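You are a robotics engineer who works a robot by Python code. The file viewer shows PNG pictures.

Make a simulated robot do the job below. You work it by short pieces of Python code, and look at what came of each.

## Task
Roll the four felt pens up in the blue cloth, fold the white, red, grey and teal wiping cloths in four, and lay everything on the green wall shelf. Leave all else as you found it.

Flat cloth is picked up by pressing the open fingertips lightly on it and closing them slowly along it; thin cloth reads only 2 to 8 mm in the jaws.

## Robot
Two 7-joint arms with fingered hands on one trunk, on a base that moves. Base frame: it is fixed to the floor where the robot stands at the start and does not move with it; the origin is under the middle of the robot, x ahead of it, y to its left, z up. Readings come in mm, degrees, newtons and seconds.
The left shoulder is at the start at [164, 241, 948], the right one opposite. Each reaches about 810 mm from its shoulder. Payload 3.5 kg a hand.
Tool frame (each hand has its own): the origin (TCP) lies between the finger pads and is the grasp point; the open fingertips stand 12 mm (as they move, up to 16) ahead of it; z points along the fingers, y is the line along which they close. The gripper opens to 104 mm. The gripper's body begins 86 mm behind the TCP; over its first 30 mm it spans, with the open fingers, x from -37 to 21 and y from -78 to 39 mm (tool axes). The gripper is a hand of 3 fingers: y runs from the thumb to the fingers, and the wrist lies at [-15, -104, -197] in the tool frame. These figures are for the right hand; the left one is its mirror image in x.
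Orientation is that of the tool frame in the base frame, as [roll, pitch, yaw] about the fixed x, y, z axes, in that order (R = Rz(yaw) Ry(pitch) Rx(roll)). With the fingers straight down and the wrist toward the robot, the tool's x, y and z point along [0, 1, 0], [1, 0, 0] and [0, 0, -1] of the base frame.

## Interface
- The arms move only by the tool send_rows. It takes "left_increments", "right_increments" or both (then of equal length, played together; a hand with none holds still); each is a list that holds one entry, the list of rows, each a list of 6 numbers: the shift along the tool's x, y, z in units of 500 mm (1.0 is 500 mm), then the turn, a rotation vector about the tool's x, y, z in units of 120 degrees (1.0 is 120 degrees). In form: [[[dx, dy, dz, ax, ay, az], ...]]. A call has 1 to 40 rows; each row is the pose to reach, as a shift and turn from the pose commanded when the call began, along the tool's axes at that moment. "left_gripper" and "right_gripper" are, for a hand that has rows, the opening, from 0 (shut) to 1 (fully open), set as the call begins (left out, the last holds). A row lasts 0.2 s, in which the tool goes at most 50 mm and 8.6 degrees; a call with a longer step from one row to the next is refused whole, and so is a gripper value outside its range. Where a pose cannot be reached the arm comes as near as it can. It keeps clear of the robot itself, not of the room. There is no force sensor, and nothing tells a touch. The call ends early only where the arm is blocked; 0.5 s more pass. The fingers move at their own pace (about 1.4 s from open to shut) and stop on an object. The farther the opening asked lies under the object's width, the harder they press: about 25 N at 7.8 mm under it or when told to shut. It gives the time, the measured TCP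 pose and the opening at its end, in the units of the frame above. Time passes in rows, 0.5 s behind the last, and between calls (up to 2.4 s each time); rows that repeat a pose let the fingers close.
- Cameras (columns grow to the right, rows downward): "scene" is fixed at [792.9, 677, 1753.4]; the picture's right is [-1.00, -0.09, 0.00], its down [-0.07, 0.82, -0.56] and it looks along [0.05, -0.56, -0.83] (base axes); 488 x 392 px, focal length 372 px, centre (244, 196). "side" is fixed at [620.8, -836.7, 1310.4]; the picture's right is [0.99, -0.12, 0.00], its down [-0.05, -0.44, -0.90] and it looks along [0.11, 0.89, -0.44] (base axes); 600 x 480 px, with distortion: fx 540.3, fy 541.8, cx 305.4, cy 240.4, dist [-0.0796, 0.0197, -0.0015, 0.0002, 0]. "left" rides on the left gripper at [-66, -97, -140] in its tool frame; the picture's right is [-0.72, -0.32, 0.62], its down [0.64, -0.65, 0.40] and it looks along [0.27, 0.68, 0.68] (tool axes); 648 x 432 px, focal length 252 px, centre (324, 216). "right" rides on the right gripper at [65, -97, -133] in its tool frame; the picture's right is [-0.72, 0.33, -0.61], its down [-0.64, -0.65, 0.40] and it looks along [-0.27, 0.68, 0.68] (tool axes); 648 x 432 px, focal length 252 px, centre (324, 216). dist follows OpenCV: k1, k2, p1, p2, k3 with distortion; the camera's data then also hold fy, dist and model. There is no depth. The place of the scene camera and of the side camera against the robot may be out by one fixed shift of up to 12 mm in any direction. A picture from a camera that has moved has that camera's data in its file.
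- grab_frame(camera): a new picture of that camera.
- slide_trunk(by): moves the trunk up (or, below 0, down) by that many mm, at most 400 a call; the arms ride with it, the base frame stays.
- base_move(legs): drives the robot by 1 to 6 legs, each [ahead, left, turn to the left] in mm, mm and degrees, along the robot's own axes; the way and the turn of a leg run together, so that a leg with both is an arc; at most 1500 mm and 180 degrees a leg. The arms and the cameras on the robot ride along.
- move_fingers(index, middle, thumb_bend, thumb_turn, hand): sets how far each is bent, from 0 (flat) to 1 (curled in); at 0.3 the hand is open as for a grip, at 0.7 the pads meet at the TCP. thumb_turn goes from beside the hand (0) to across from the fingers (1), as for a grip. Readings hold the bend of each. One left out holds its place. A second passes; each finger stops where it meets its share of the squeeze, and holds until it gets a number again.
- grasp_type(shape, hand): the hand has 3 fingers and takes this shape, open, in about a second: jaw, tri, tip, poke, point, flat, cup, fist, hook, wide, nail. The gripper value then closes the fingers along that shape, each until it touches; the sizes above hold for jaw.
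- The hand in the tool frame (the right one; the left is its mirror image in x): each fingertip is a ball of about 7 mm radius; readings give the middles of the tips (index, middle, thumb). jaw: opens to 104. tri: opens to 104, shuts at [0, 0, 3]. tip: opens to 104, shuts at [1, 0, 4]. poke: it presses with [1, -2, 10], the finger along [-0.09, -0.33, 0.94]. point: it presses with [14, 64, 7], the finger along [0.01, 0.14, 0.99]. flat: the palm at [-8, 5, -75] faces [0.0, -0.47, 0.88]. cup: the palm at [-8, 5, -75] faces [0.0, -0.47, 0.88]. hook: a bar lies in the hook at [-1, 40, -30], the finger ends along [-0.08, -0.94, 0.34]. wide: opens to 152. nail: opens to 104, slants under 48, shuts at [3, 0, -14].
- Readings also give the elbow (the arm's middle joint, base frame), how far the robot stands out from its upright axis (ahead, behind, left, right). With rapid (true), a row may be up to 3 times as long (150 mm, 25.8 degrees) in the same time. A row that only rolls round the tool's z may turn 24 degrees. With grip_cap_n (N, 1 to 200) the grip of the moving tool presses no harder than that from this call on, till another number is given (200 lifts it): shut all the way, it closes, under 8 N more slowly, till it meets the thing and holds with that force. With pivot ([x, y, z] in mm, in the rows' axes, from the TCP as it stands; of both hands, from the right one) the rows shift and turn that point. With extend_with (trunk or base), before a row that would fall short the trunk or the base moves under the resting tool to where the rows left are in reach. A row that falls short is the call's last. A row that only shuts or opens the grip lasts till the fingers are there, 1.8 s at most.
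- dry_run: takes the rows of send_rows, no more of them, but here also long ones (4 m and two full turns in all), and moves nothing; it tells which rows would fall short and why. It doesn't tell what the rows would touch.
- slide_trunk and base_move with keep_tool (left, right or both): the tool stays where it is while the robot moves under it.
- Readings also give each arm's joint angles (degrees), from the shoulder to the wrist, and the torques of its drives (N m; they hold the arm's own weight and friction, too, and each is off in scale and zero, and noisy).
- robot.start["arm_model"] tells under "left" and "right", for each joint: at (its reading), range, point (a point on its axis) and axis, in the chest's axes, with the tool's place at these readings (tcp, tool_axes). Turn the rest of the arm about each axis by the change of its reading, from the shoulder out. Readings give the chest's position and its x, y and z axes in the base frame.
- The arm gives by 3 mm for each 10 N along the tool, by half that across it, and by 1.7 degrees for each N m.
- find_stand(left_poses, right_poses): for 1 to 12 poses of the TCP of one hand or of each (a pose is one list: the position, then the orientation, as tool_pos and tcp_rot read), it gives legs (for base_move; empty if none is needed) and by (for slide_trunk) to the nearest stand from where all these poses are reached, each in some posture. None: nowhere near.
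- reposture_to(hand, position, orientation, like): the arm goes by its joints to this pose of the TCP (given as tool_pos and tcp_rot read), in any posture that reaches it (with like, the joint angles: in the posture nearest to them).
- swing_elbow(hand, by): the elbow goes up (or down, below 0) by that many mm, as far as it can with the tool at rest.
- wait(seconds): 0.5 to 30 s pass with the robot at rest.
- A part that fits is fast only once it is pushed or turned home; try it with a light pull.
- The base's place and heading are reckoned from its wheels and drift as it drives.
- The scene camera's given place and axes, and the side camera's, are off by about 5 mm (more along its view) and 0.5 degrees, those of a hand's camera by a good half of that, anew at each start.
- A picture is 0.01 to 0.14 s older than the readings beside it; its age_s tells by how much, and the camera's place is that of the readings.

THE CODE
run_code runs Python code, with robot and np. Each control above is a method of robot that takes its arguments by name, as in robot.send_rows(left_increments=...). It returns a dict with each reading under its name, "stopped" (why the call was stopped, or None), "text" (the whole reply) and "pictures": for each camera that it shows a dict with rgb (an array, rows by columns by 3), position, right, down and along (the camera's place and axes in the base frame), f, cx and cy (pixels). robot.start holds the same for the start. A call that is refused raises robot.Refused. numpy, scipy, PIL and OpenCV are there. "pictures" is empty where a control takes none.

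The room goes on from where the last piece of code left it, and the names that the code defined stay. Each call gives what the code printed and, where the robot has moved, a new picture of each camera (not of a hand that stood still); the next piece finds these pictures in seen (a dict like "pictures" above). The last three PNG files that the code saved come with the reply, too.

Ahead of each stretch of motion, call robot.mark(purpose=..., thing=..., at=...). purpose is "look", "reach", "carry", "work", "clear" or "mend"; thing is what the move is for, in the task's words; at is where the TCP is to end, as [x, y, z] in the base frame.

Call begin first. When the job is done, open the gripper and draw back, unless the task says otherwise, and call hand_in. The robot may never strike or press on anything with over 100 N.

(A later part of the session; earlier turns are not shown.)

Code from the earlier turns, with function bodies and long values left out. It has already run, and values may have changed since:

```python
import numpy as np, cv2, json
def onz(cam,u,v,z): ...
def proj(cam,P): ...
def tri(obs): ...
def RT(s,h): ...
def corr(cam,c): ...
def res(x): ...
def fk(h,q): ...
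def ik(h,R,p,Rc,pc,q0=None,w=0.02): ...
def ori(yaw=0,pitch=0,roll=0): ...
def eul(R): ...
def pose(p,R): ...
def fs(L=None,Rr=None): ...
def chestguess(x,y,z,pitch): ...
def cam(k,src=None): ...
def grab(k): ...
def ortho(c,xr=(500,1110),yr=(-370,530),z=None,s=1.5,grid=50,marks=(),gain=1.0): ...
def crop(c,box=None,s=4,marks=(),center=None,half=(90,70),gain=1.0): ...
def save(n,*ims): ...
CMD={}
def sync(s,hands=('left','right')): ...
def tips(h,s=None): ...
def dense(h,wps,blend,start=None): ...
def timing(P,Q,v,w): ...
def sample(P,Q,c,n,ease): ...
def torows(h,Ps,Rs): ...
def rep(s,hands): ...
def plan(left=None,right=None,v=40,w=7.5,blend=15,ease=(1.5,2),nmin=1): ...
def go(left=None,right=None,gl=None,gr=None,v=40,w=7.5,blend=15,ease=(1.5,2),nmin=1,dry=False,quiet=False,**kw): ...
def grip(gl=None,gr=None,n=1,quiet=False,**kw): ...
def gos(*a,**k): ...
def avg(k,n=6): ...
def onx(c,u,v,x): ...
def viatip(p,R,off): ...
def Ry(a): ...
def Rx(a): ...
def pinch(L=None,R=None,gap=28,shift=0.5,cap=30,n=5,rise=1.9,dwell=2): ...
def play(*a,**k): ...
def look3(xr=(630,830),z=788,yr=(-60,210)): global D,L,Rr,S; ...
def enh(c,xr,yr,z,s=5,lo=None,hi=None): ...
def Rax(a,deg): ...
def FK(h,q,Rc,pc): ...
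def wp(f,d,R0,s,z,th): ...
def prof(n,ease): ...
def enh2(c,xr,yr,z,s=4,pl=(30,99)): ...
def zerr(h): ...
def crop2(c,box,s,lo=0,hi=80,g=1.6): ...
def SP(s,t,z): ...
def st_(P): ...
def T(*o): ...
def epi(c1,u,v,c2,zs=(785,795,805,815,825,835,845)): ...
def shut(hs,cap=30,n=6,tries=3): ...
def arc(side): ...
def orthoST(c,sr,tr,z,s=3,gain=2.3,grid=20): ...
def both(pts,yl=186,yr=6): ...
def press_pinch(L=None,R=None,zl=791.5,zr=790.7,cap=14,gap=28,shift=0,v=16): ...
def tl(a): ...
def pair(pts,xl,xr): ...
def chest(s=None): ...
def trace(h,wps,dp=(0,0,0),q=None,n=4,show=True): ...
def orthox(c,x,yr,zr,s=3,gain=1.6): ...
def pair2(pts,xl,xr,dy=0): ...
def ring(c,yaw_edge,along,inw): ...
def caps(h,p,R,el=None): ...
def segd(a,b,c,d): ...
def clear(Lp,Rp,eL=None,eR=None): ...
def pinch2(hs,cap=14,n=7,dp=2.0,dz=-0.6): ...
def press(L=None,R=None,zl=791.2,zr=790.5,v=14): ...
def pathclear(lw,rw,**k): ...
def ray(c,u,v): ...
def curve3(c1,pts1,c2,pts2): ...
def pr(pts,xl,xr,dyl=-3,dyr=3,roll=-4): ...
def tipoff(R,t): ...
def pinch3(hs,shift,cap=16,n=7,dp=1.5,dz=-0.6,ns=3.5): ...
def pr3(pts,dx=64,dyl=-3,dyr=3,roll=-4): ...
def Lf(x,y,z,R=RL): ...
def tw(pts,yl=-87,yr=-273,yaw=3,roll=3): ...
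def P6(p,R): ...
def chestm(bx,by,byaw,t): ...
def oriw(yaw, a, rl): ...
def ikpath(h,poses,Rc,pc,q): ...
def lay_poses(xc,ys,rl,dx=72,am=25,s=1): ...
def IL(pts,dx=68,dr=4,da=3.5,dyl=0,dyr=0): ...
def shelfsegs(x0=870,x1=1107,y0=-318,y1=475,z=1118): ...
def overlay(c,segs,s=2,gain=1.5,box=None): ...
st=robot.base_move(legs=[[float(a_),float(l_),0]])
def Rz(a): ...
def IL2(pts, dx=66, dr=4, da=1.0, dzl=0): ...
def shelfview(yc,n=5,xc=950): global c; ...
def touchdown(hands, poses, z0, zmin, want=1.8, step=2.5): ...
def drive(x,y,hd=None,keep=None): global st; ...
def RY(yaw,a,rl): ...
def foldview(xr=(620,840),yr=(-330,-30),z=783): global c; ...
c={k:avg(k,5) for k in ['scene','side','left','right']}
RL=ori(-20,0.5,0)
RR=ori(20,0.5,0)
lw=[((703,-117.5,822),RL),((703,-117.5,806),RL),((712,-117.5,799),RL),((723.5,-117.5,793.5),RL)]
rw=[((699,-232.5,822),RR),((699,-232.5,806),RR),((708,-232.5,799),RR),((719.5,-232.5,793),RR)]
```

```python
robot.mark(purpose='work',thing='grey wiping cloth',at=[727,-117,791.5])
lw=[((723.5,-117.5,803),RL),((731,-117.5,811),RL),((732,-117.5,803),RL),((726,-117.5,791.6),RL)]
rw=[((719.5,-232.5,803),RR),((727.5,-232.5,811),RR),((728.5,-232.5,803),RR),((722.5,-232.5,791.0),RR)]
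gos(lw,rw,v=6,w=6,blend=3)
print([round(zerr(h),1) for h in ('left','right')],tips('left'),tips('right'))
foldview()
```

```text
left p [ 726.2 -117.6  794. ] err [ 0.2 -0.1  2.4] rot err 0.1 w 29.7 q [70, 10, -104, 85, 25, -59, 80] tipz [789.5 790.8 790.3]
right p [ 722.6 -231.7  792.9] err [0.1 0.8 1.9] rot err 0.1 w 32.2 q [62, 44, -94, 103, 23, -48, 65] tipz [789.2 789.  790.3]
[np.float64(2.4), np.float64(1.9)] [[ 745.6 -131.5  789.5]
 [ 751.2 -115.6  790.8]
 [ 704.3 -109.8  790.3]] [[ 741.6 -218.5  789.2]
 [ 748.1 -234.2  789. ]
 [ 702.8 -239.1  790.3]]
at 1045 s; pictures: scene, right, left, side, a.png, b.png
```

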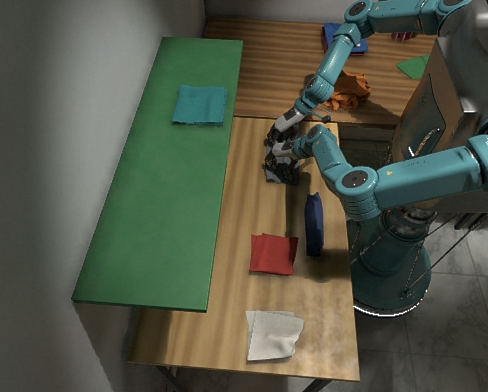

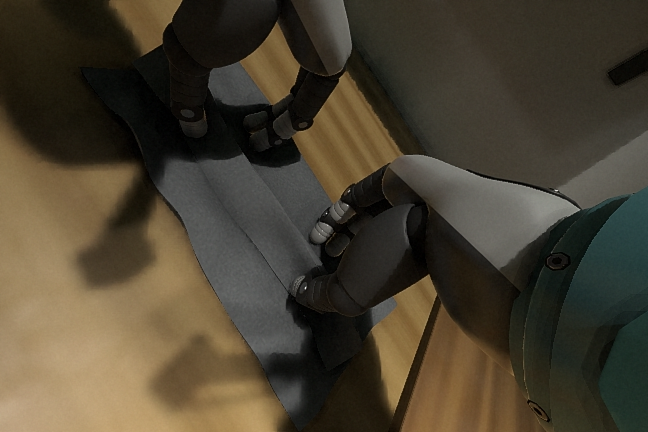

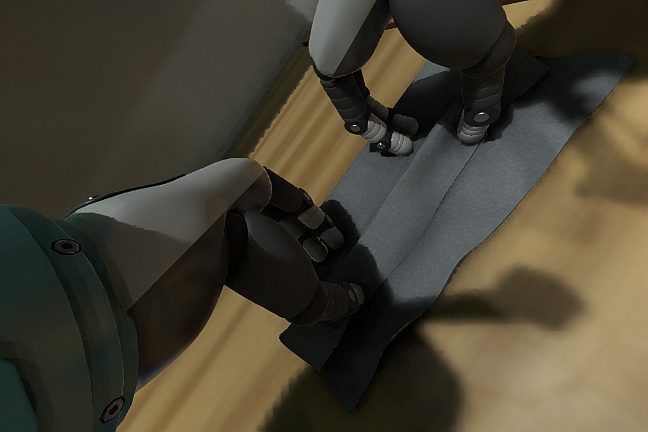

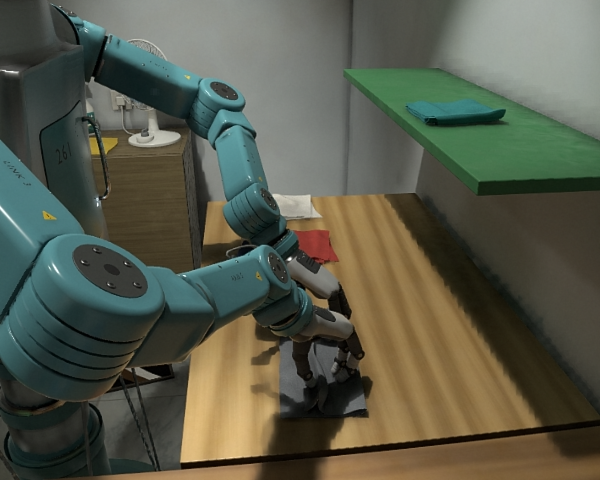

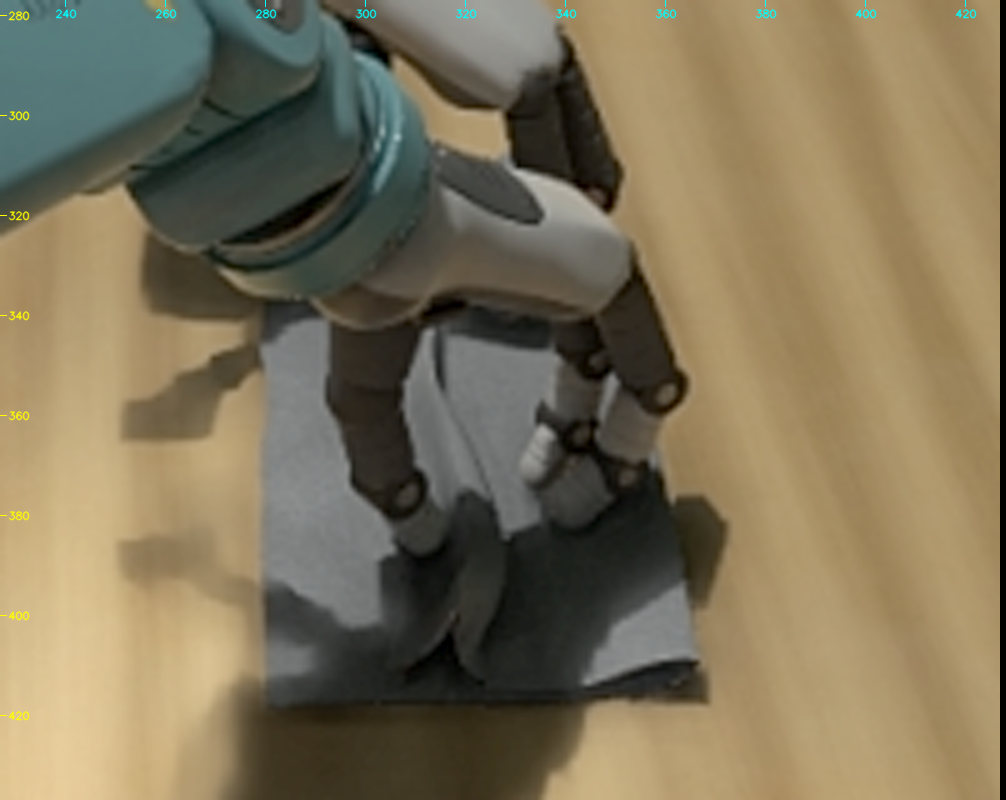

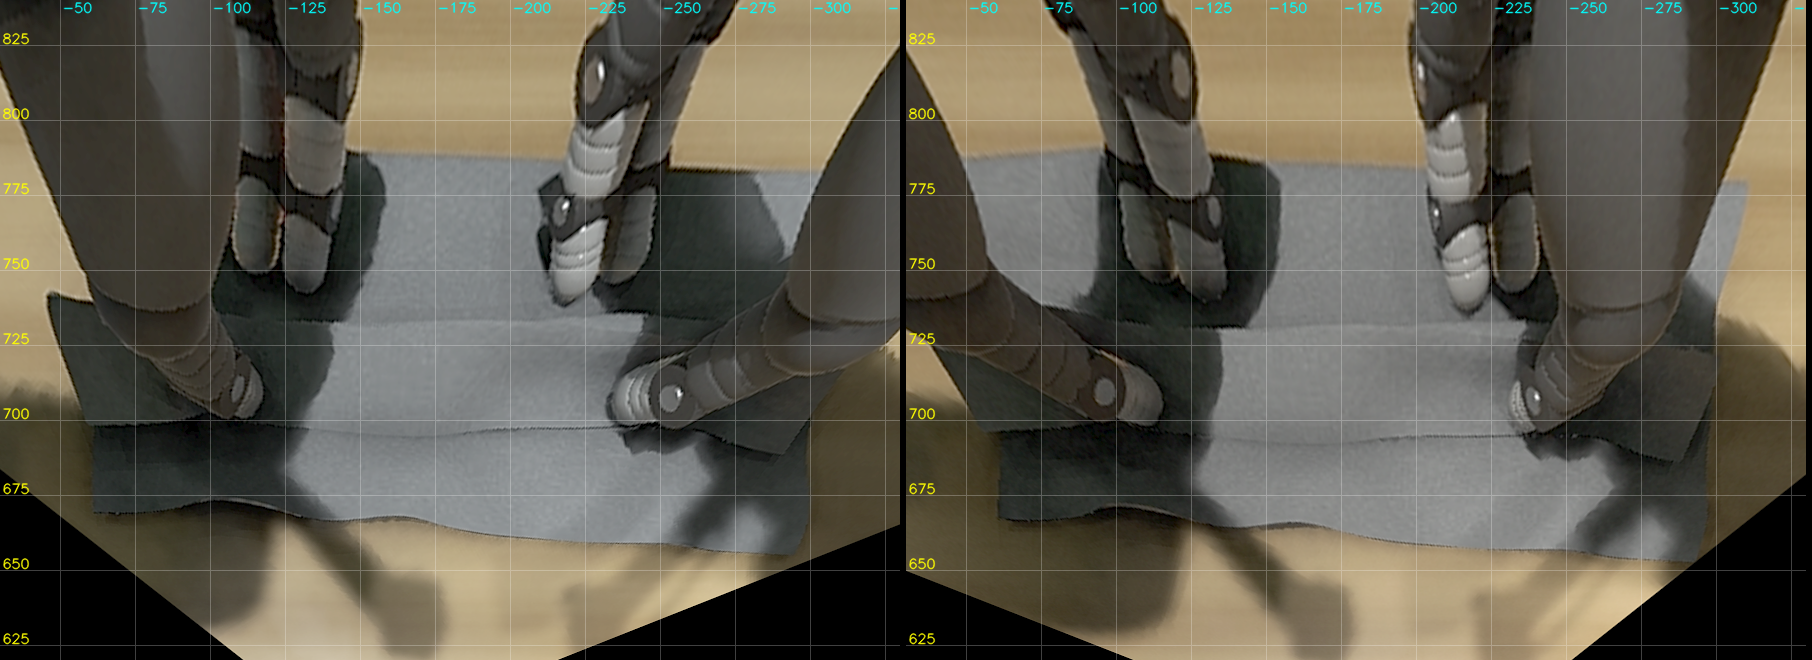

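```python
robot.mark(purpose='work',thing='grey wiping cloth',at=[713,-113,791])
RL2=ori(-20,1.6,0);RR2=ori(20,2.2,0)
lw=[((726-13.2,-117.5+4.8,791.2),RL2)]
rw=[((722.5-13.2,-232.5-4.8,790.4),RR2)]
gos(lw,rw,gl=58,gr=59,v=5,ease=(0.01,0.01),nmin=3)
print([round(zerr(h),1) for h in ('left','right')],tips('left'),tips('right'))
foldview()
```

```text
left p [ 711.6 -113.7  794.2] err [-1.2 -1.   3. ] rot err 0.2 w 56.6 q [69, 11, -104, 89, 22, -61, 83] tipz [790.2 792.1 790.9]
right p [ 708.8 -235.4  793.8] err [-0.5  1.9  3.4] rot err 0.3 w 58.2 q [60, 46, -93, 107, 18, -48, 67] tipz [790.9 791.  789. ]
[np.float64(3.0), np.float64(3.4)] [[ 738.9 -129.9  790.2]
 [ 748.5 -115.3  792.1]
 [ 676.5 -102.7  790.9]] [[ 735.5 -219.   790.9]
 [ 745.2 -233.7  791. ]
 [ 671.9 -247.1  789. ]]
at 1046 s; pictures: scene, right, left, side, a.png, b.png
```

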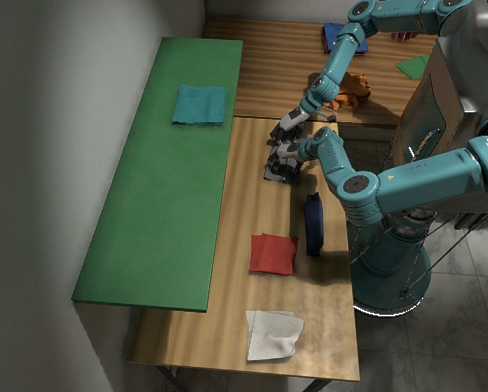

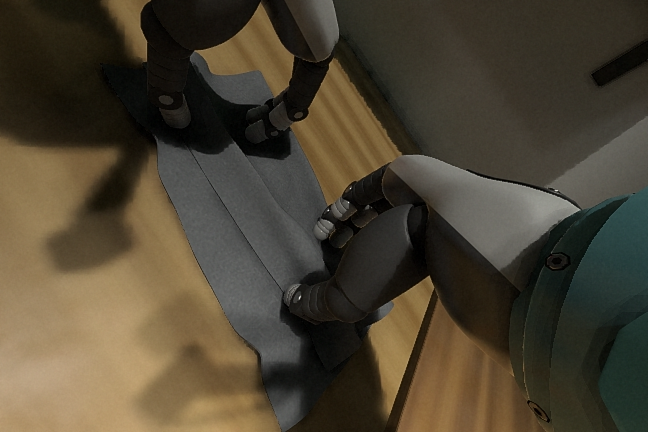

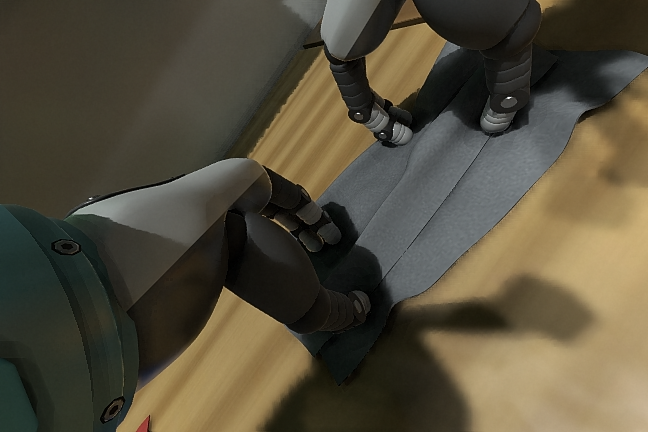

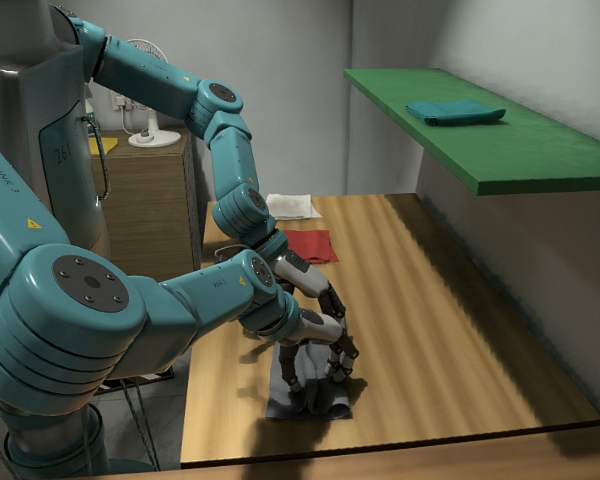

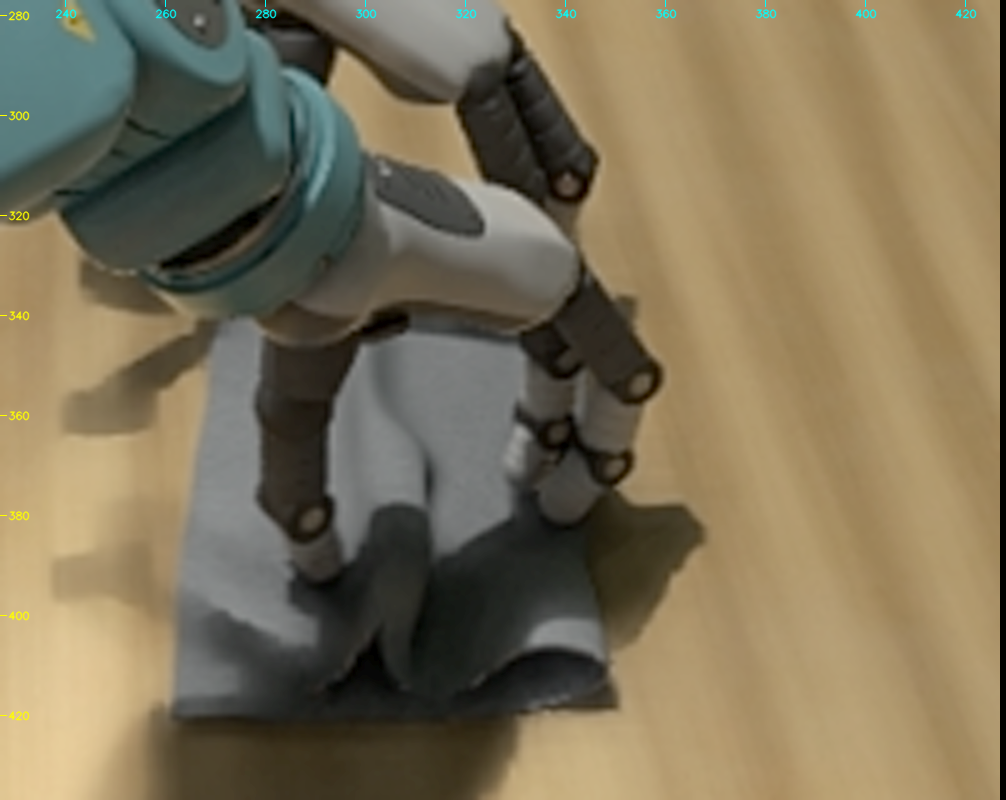

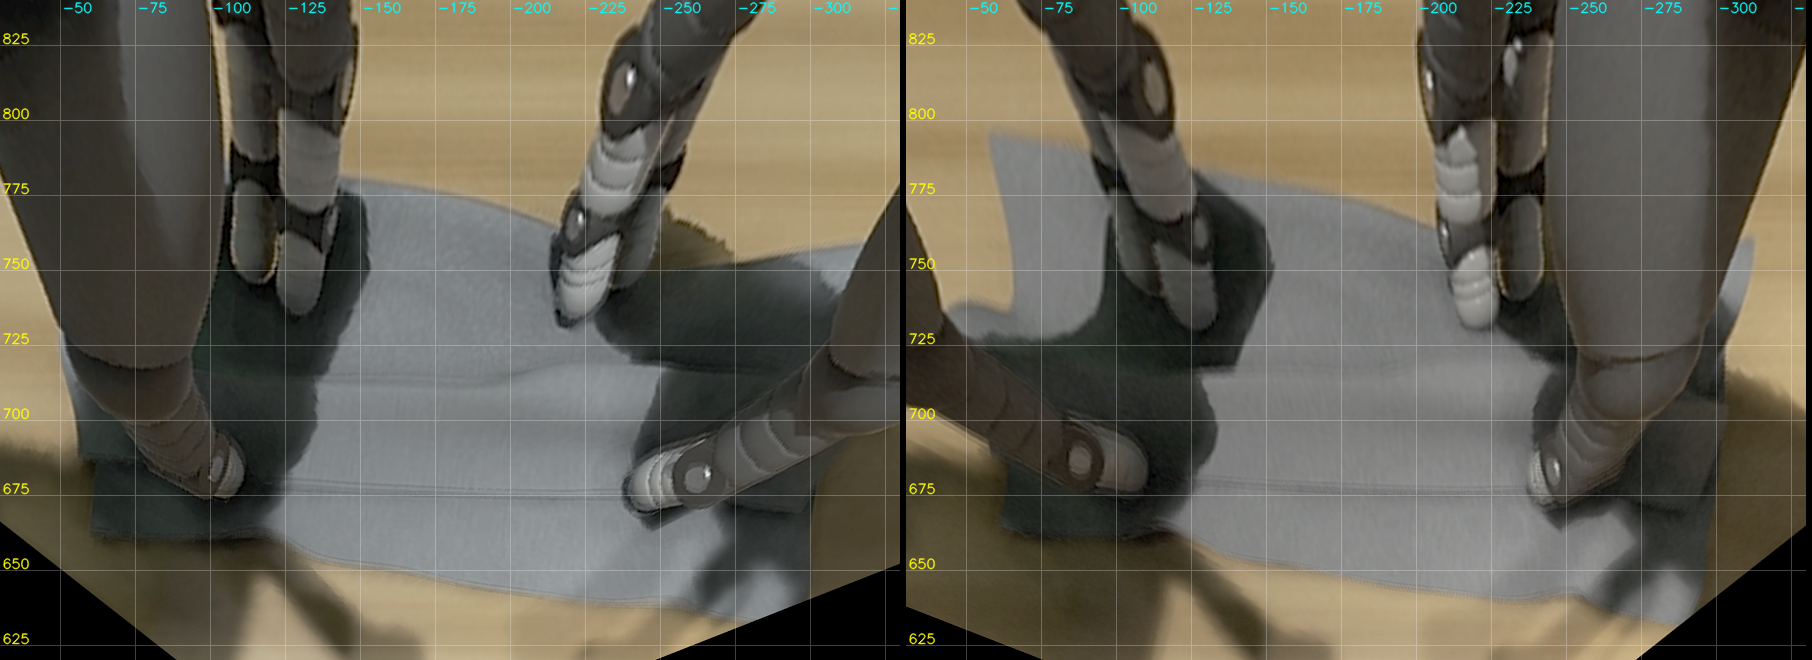

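```python
robot.mark(purpose='mend',thing='grey wiping cloth',at=[712,-82,826])
lw=[((712,-113,806),ori(-20,0,0)),((714,-95,826),ori(-12,-6,0)),((714,-82,830),ori(-6,-10,0))]
rw=[((709,-237,806),ori(20,0,0)),((705,-252,826),ori(12,-6,0)),((700,-266,830),ori(6,-10,0))]
print(pathclear(lw,rw,v=14))
gos(lw,rw,v=14,w=6,blend=8)
foldview(xr=(610,830))
```

```text
(21, 'cam', 'cam', 3)
left p [714.1 -81.5 829.8] err [ 0.1  0.5 -0.2] rot err 0.2 w 58.8 q [74, 13, -98, 90, 40, -72, 83] tipz [819.7 819.4 832.8]
right p [ 700.  -265.4  831.2] err [-0.   0.6  1.2] rot err 0.4 w 57.7 q [66, 48, -90, 110, 37, -64, 68] tipz [821.2 820.9 835.2]
at 1048 s; pictures: scene, right, left, side, a.png, b.png
```

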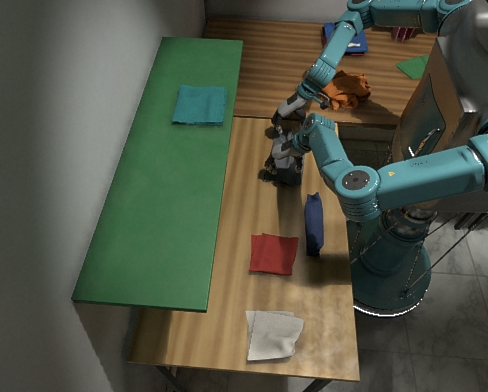

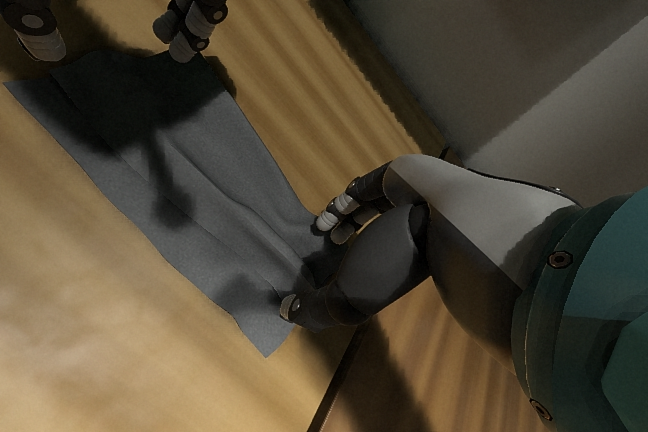

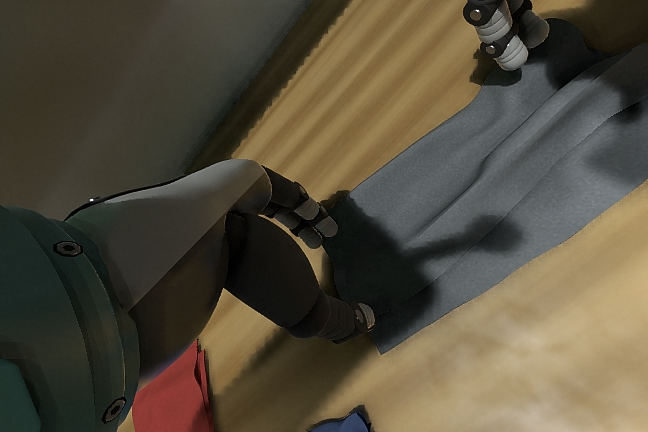

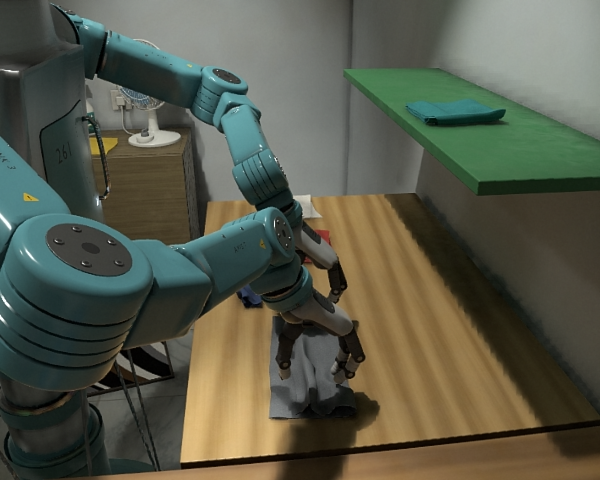

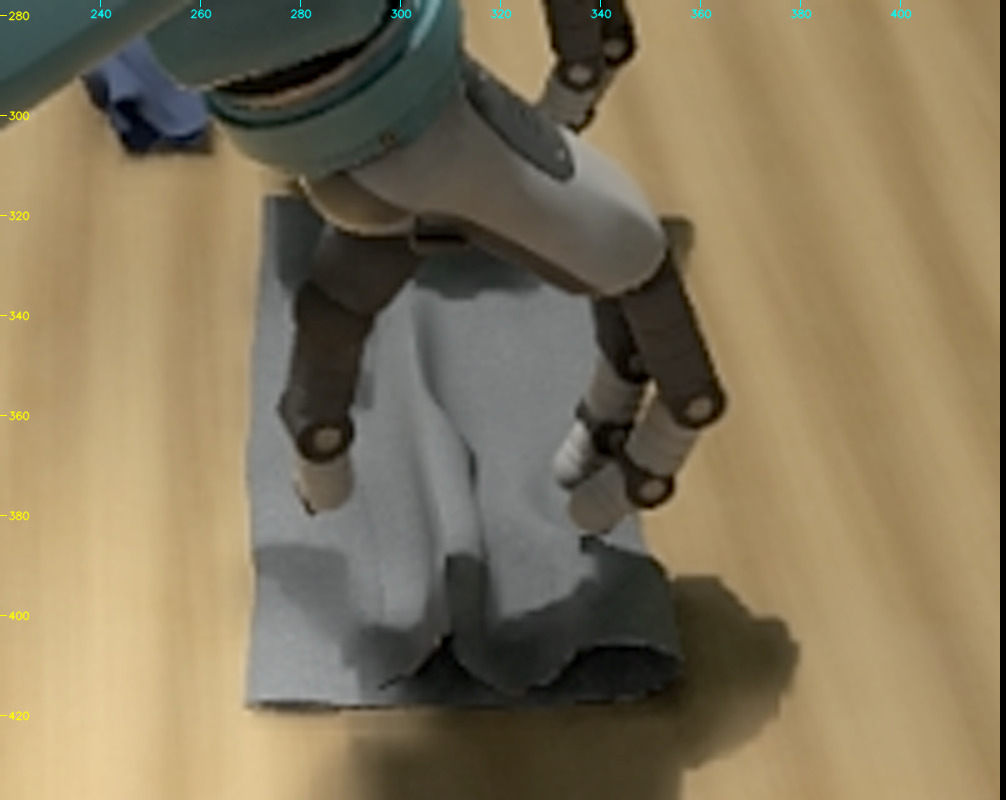

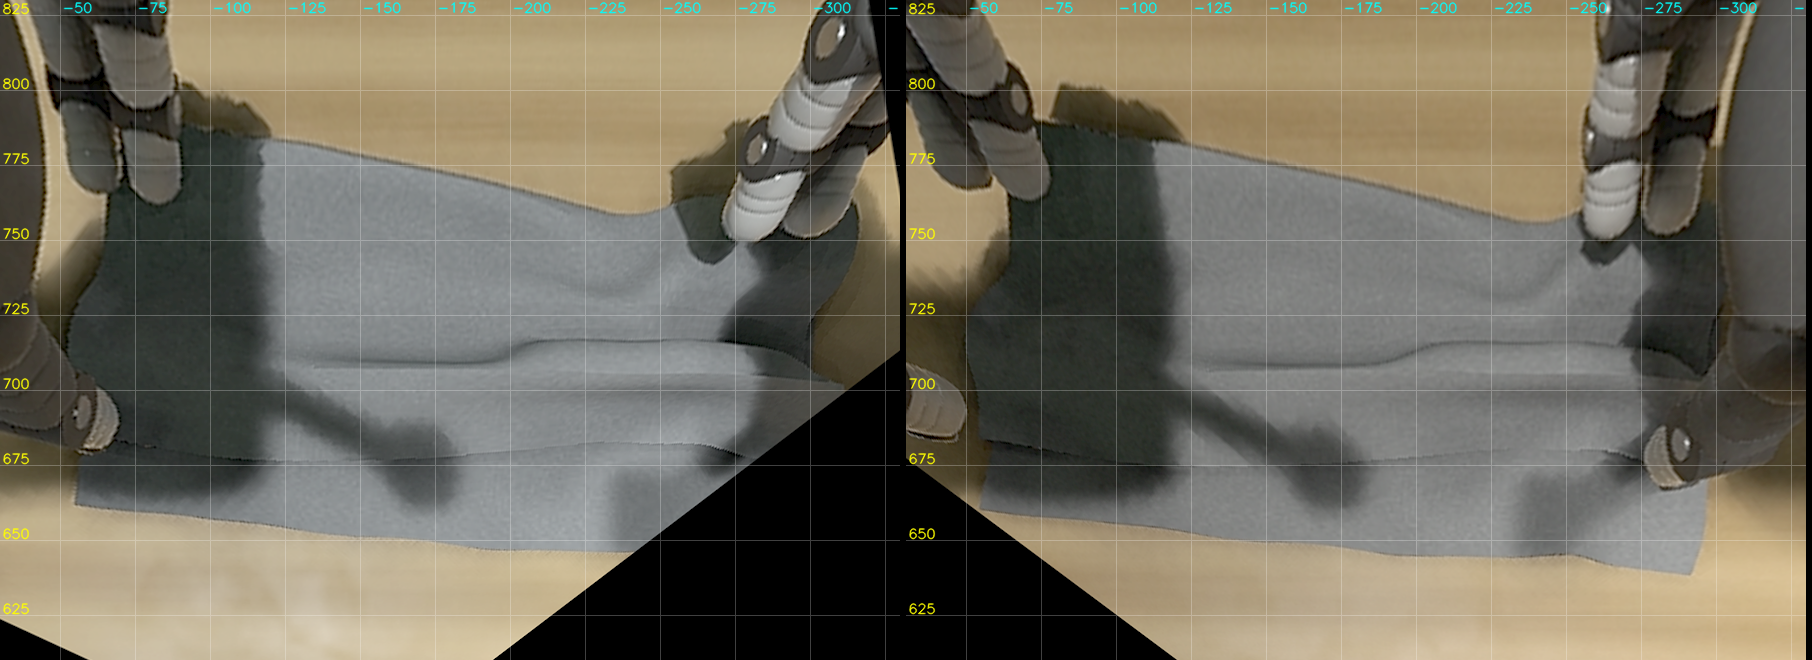

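```python
robot.mark(purpose='work',thing='grey wiping cloth',at=[650,-262,804])
def fpose(h,Rm,f):
    # TCP so that the mean of index+middle tips is at f
    t=np.array(st[h+'_fingertips'])[:2].mean(0)
    return (tuple(np.array(f,float)-Rm@t),Rm)
RL=ori(-6,-10,0);RR=ori(6,-10,0)
lw=[fpose('left',RL,f) for f in [(738,-84,800),(728,-84,794.5),(712,-84,793),(694,-84,792.5)]]
rw=[fpose('right',RR,f) for f in [(726,-260,804),(716,-260,798.5),(700,-260,795.5),(680,-260,793.5)]]
print(pathclear(lw,rw,v=8))
gos(lw,rw,v=7,w=6,blend=4)
print(tips('left'),tips('right'))
foldview(xr=(610,830))
```

```text
(18, 'cam', 'cam', 5)
left p [658.4 -82.2 802.8] err [-0.8  0.4 -0. ] rot err 0.2 w 58.8 q [70, 14, -102, 98, 33, -76, 92] tipz [792.7 792.4 805.8]
right p [ 644.5 -260.9  804.2] err [-0.3  0.2  0.4] rot err 0.4 w 57.7 q [61, 50, -93, 118, 27, -66, 76] tipz [794.2 793.9 808.2]
[[692.1 -92.  792.7]
 [694.3 -75.3 792.4]
 [620.5 -78.1 805.8]] [[ 678.6 -251.2  794.2]
 [ 681.  -268.2  793.9]
 [ 607.2 -265.2  808.2]]
at 1050 s; pictures: scene, right, left, side, a.png, b.png
```

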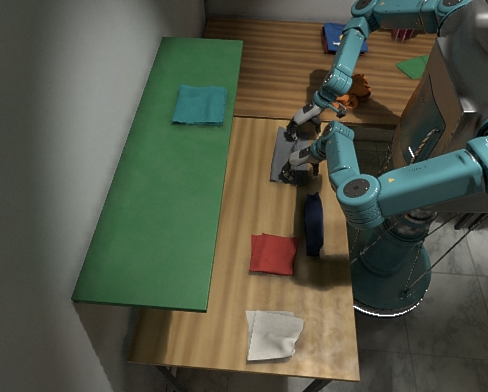

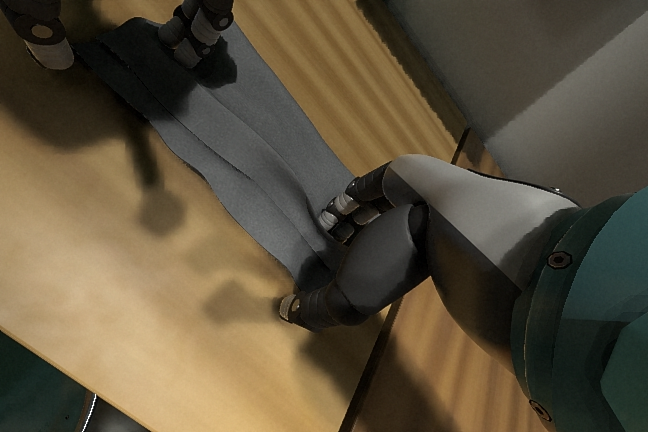

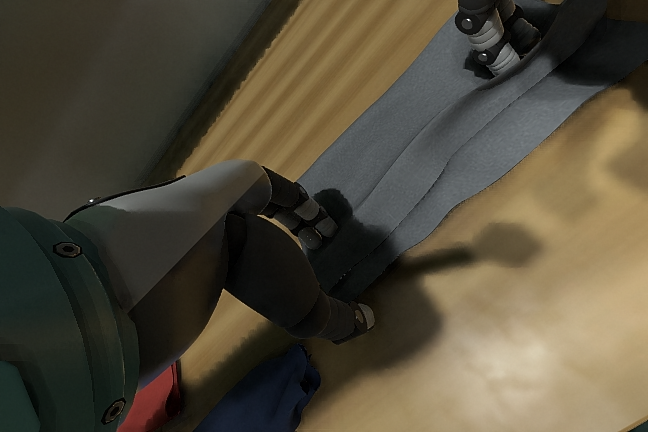

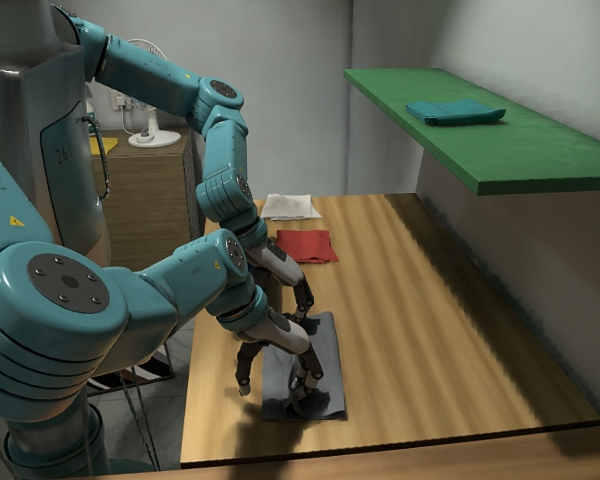

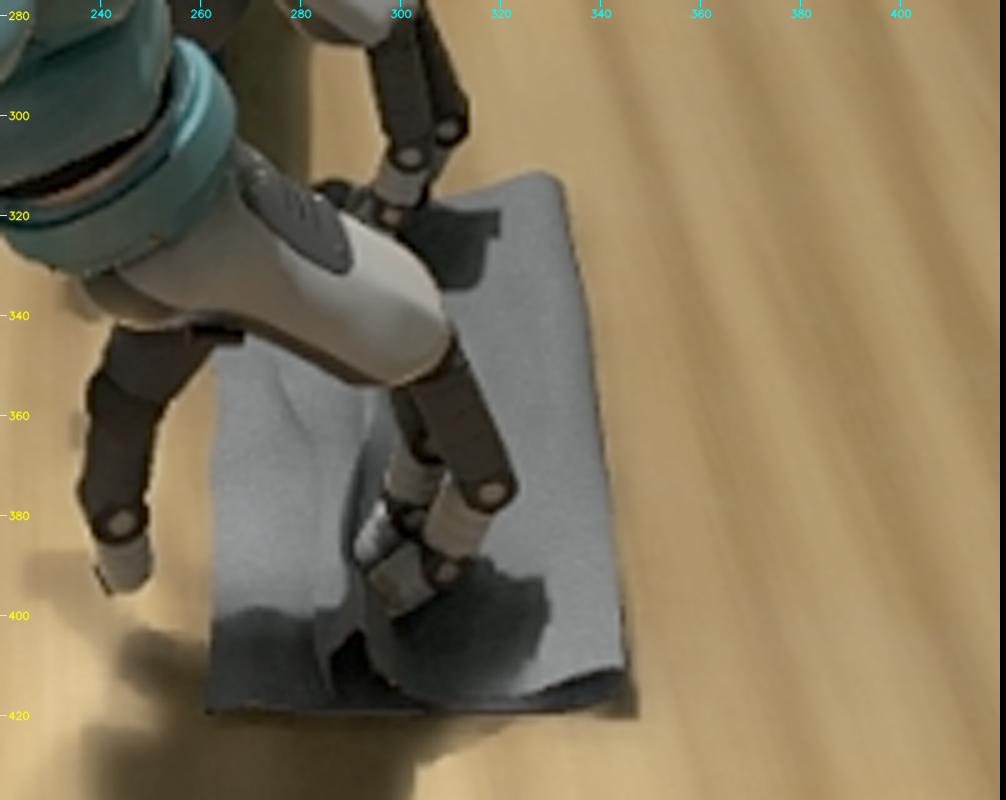

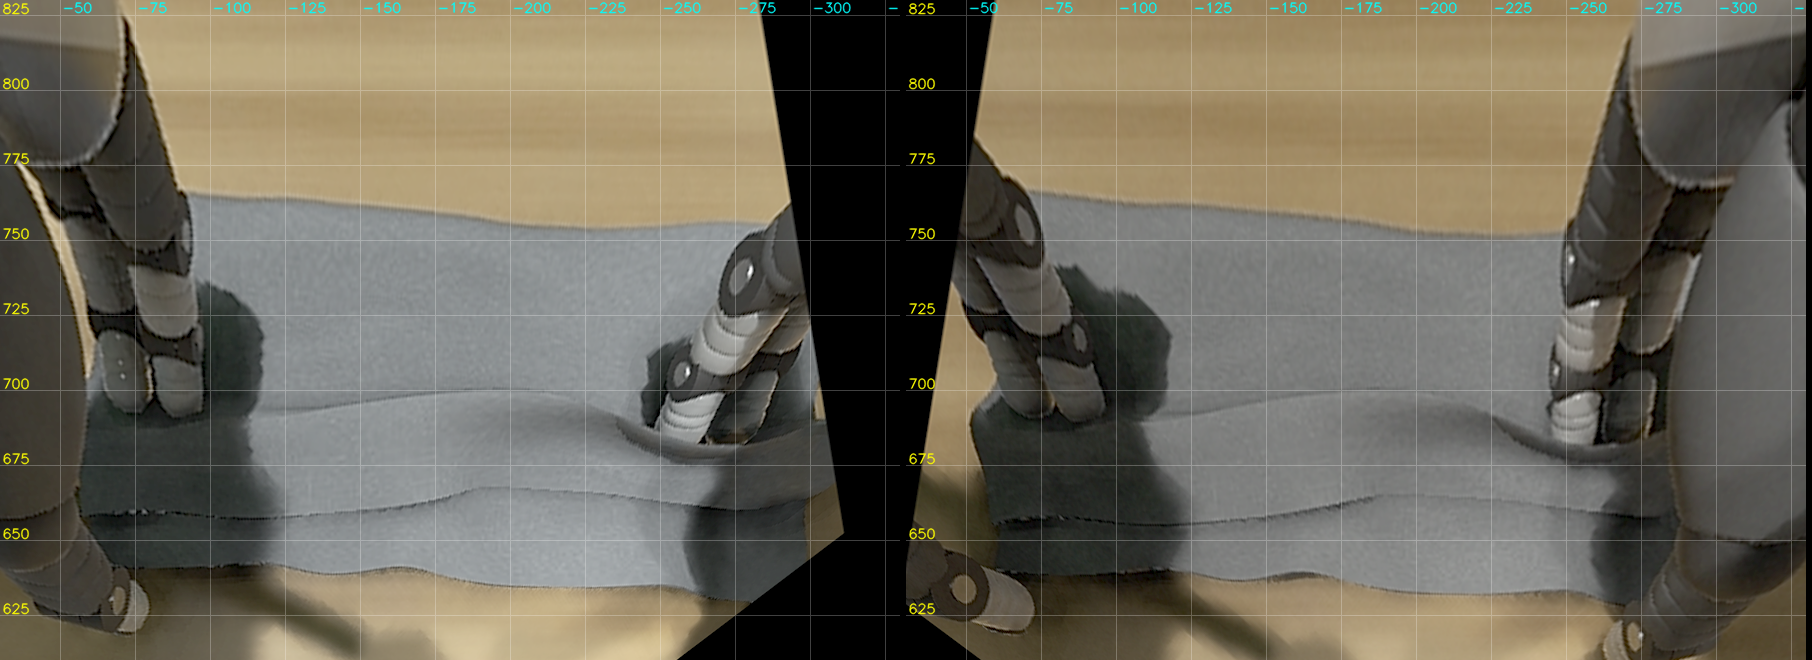

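```python
robot.mark(purpose='mend',thing='grey wiping cloth',at=[735,-212,826])
pl=CMD['left'][1];pr=CMD['right'][1]
lw=[((pl[0]+6,pl[1],pl[2]+22),ori(-10,-8,0)),((705,-120,850),ori(-55,0,0)),((735,-170,845),ori(-90,1,0)),((735,-212,826),ori(-90,1,0))]
rw=[((pr[0]+6,pr[1],pr[2]+22),ori(10,-8,0)),((655,-262,850),ori(55,0,0)),((662,-240,845),oriw(90,1,16)),((666,-212,828),oriw(90,1,18))]
print(pathclear(lw,rw,v=25))
print(go(lw,rw,v=25,dry=True))
```

```text
(24, 'back', 'back', 9)
dry 15 ok
True
at 1050 s; pictures: scene, side
```

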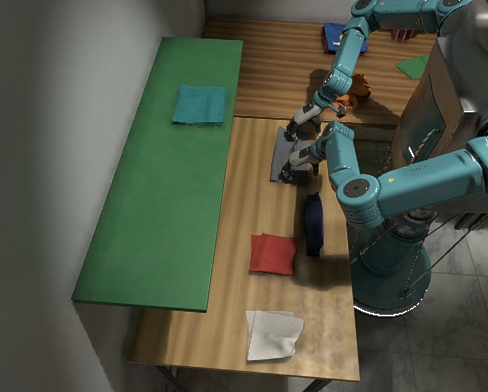

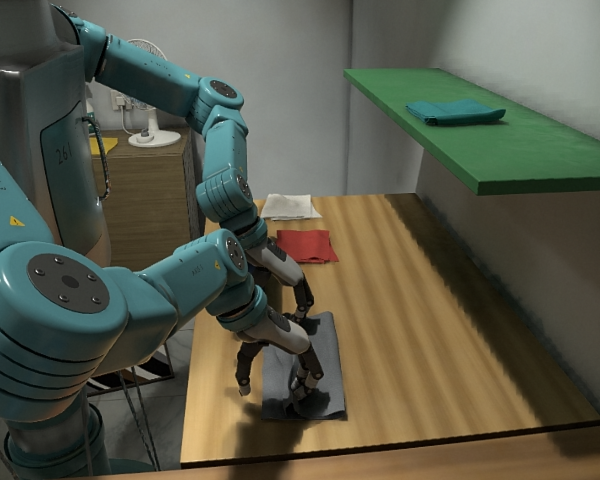

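```python
go(lw,rw,gl=62,gr=62,v=25)
print(tips('left'),tips('right'))
foldview(xr=(600,820))
```

```text
left p [ 733.9 -212.4  826.1] err [-1.1 -0.4  0.1] rot err 0.2 w 61.6 q [73, -8, -95, 44, 105, -44, -52] tipz [822.9 823.8 822.7]
right p [ 665.7 -211.4  828.1] err [-0.3  0.6  0.1] rot err 0.3 w 61.3 q [83, 49, -118, 110, 65, -18, -25] tipz [823.2 828.5 824.4]
[[ 727.6 -250.   822.9]
 [ 744.5 -251.   823.8]
 [ 733.8 -174.   822.7]] [[ 660.8 -172.9  823.2]
 [ 677.5 -173.4  828.5]
 [ 667.1 -249.5  824.4]]
at 1054 s; pictures: scene, right, left, side, a.png, b.png
```

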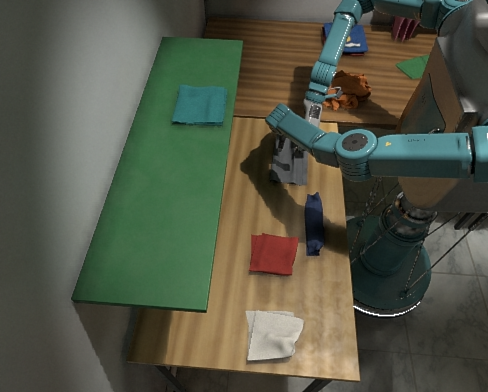

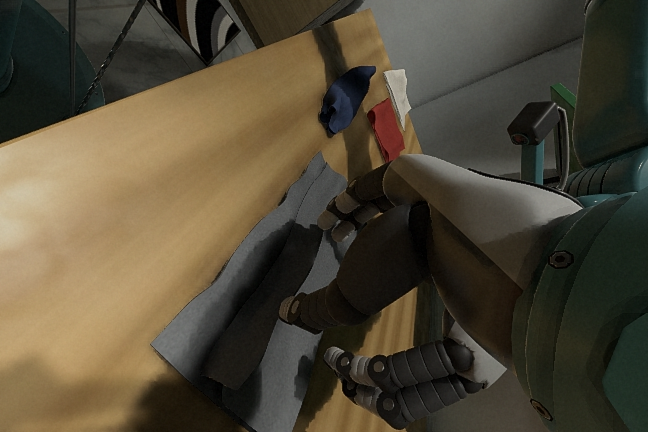

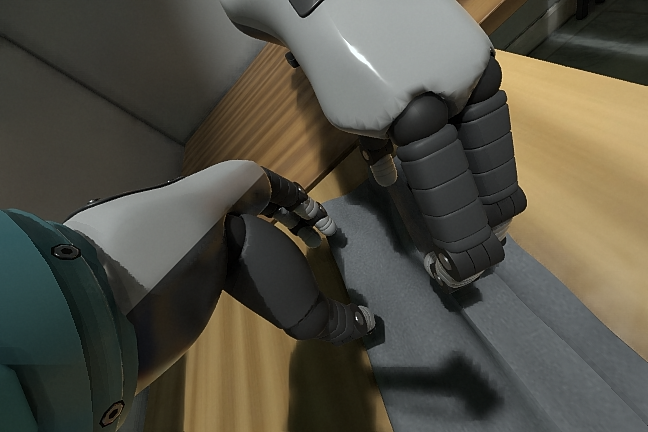

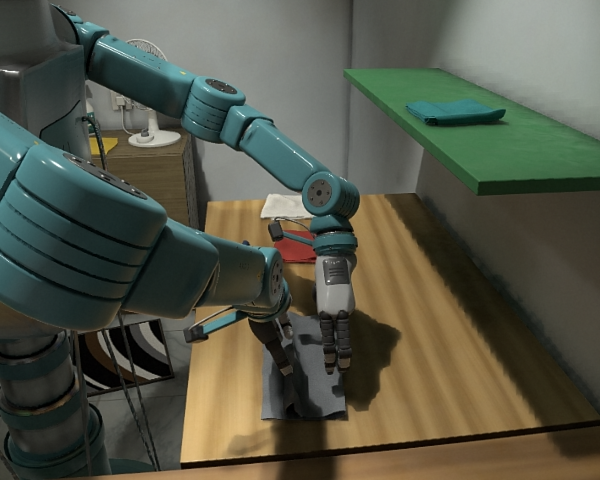

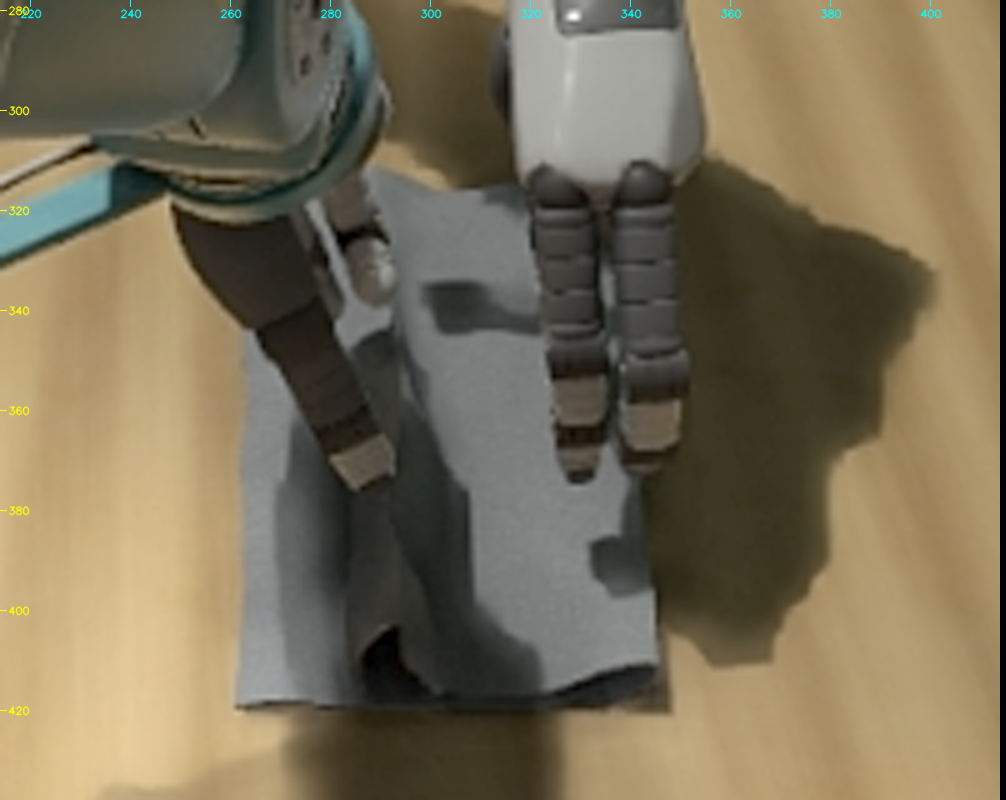

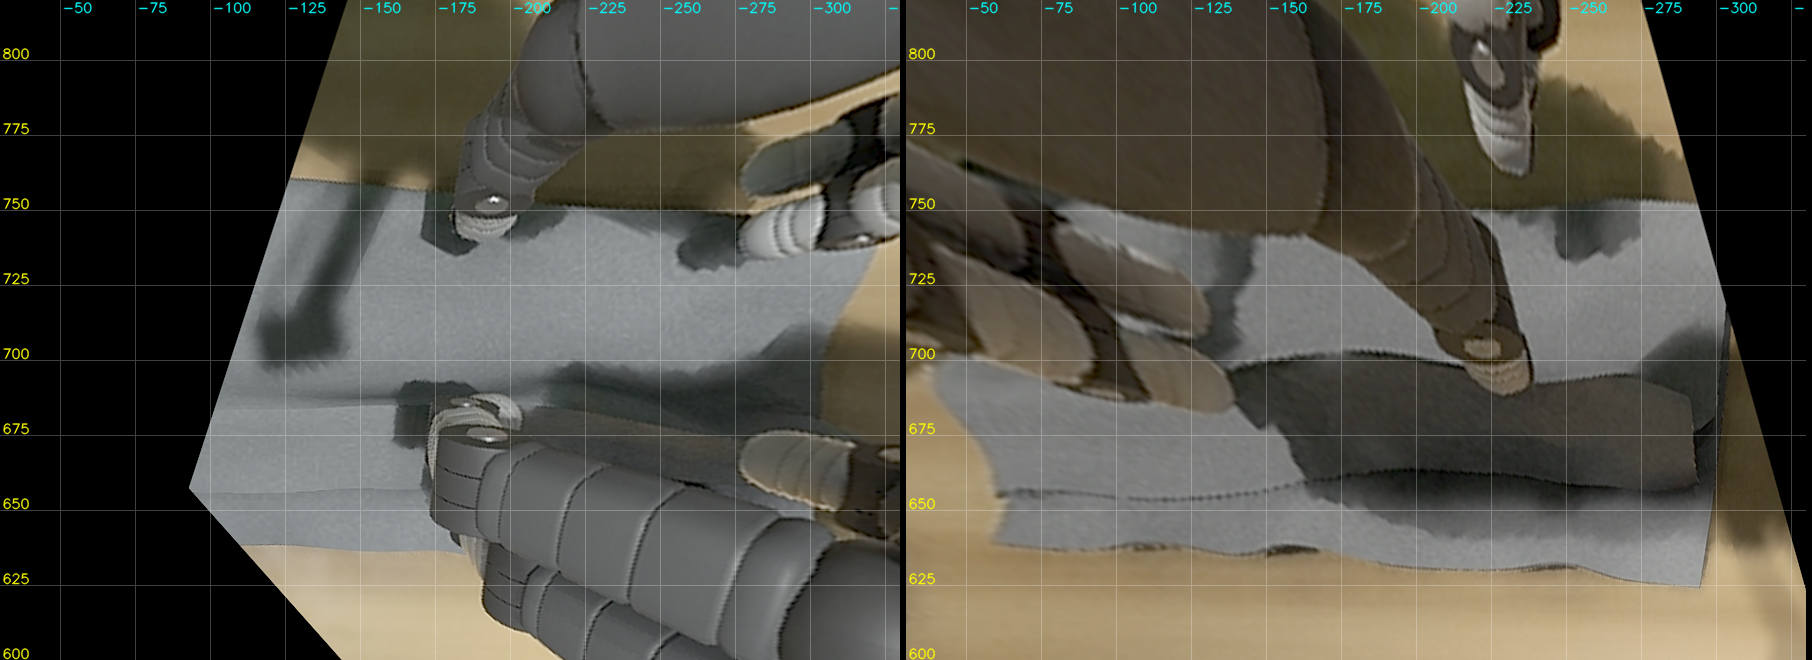

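```python
def ray(cam,u,v):
    p=onz(cam,u,v,790.);p=np.array(p,float).ravel()[:3]
    return np.array(cam['position']),p-np.array(cam['position'])
def ony(cam,u,v,y):
    o,d=ray(cam,u,v); return o+d*(y-o[1])/d[1]
for uv in [(292,403),(286,409),(287,416),(294,409),(302,417),(261,419.5),(345,410)]:
    print(uv,ony(c['side'],*uv,-291).round(1))
print(c['right']['position'],c['left']['position'])
o=np.array(c['right']['position'])
for xs,y in [(690,-285),(693,-245),(703,-178),(697,-140)]:
    print(y,[(z,round(xs-(xs-o[0])*(z-783)/(o[2]-783),1)) for z in (793,797,801,805)])
save('a',crop(c['left'],box=(330,150,648,432),s=3,gain=2.2),crop(c['right'],box=(140,140,360,432),s=3,gain=2.4))
```

```text
Traceback (most recent call last):
  File "code421", line 2, in ray
    p=onz(cam,u,v,790.);p=np.array(p,float).ravel()[:3]
  File "code2", line 13, in onz
    o,d=ray(cam,u,v); return o+d*(z-o[2])/d[2]
        ~~~^^^^^^^^^
  File "code421", line 2, in ray
    p=onz(cam,u,v,790.);p=np.array(p,float).ravel()[:3]
  File "code2", line 13, in onz
    o,d=ray(cam,u,v); return o+d*(z-o[2])/d[2]
        ~~~^^^^^^^^^
RecursionError: maximum recursion depth exceeded
at 1054 s; pictures: none, as the robot has not moved
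```

```python
import linecache
exec(''.join(linecache.getlines('code2')[1:11]))
for uv in [(292,403),(286,409),(287,416),(294,409),(302,417),(261,419.5),(345,410)]:
    print(uv,ony(c['side'],*uv,-291).round(1))
print(c['right']['position'],c['left']['position'])
o=np.array(c['right']['position'])
for xs,y in [(690,-285),(693,-245),(703,-178),(697,-140)]:
    print(y,[(z,round(xs-(xs-o[0])*(z-783)/(o[2]-783),1)) for z in (793,797,801,805)])
save('a',crop(c['left'],box=(330,150,648,432),s=3,gain=2.2),crop(c['right'],box=(140,140,360,432),s=3,gain=2.4))
```

```text
(292, 403) [ 668.  -291.   805.2]
(286, 409) [ 659.8 -291.   795.4]
(287, 416) [ 660.9 -291.   782.7]
(294, 409) [ 670.5 -291.   794.2]
(302, 417) [ 681.3 -291.   778.5]
(261, 419.5) [ 625.6 -291.   780.2]
(345, 410) [ 740.5 -291.   784.5]
[ 561.3 -313.5  934.3] [ 668.3 -119.1  962.1]
-285 [(793, np.float64(681.5)), (797, np.float64(678.1)), (801, np.float64(674.7)), (805, np.float64(671.3))]
-245 [(793, np.float64(684.3)), (797, np.float64(680.8)), (801, np.float64(677.3)), (805, np.float64(673.8))]
-178 [(793, np.float64(693.6)), (797, np.float64(689.9)), (801, np.float64(686.1)), (805, np.float64(682.4))]
-140 [(793, np.float64(688.0)), (797, np.float64(684.4)), (801, np.float64(680.8)), (805, np.float64(677.3))]
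at 1054 s; pictures: a.png
```

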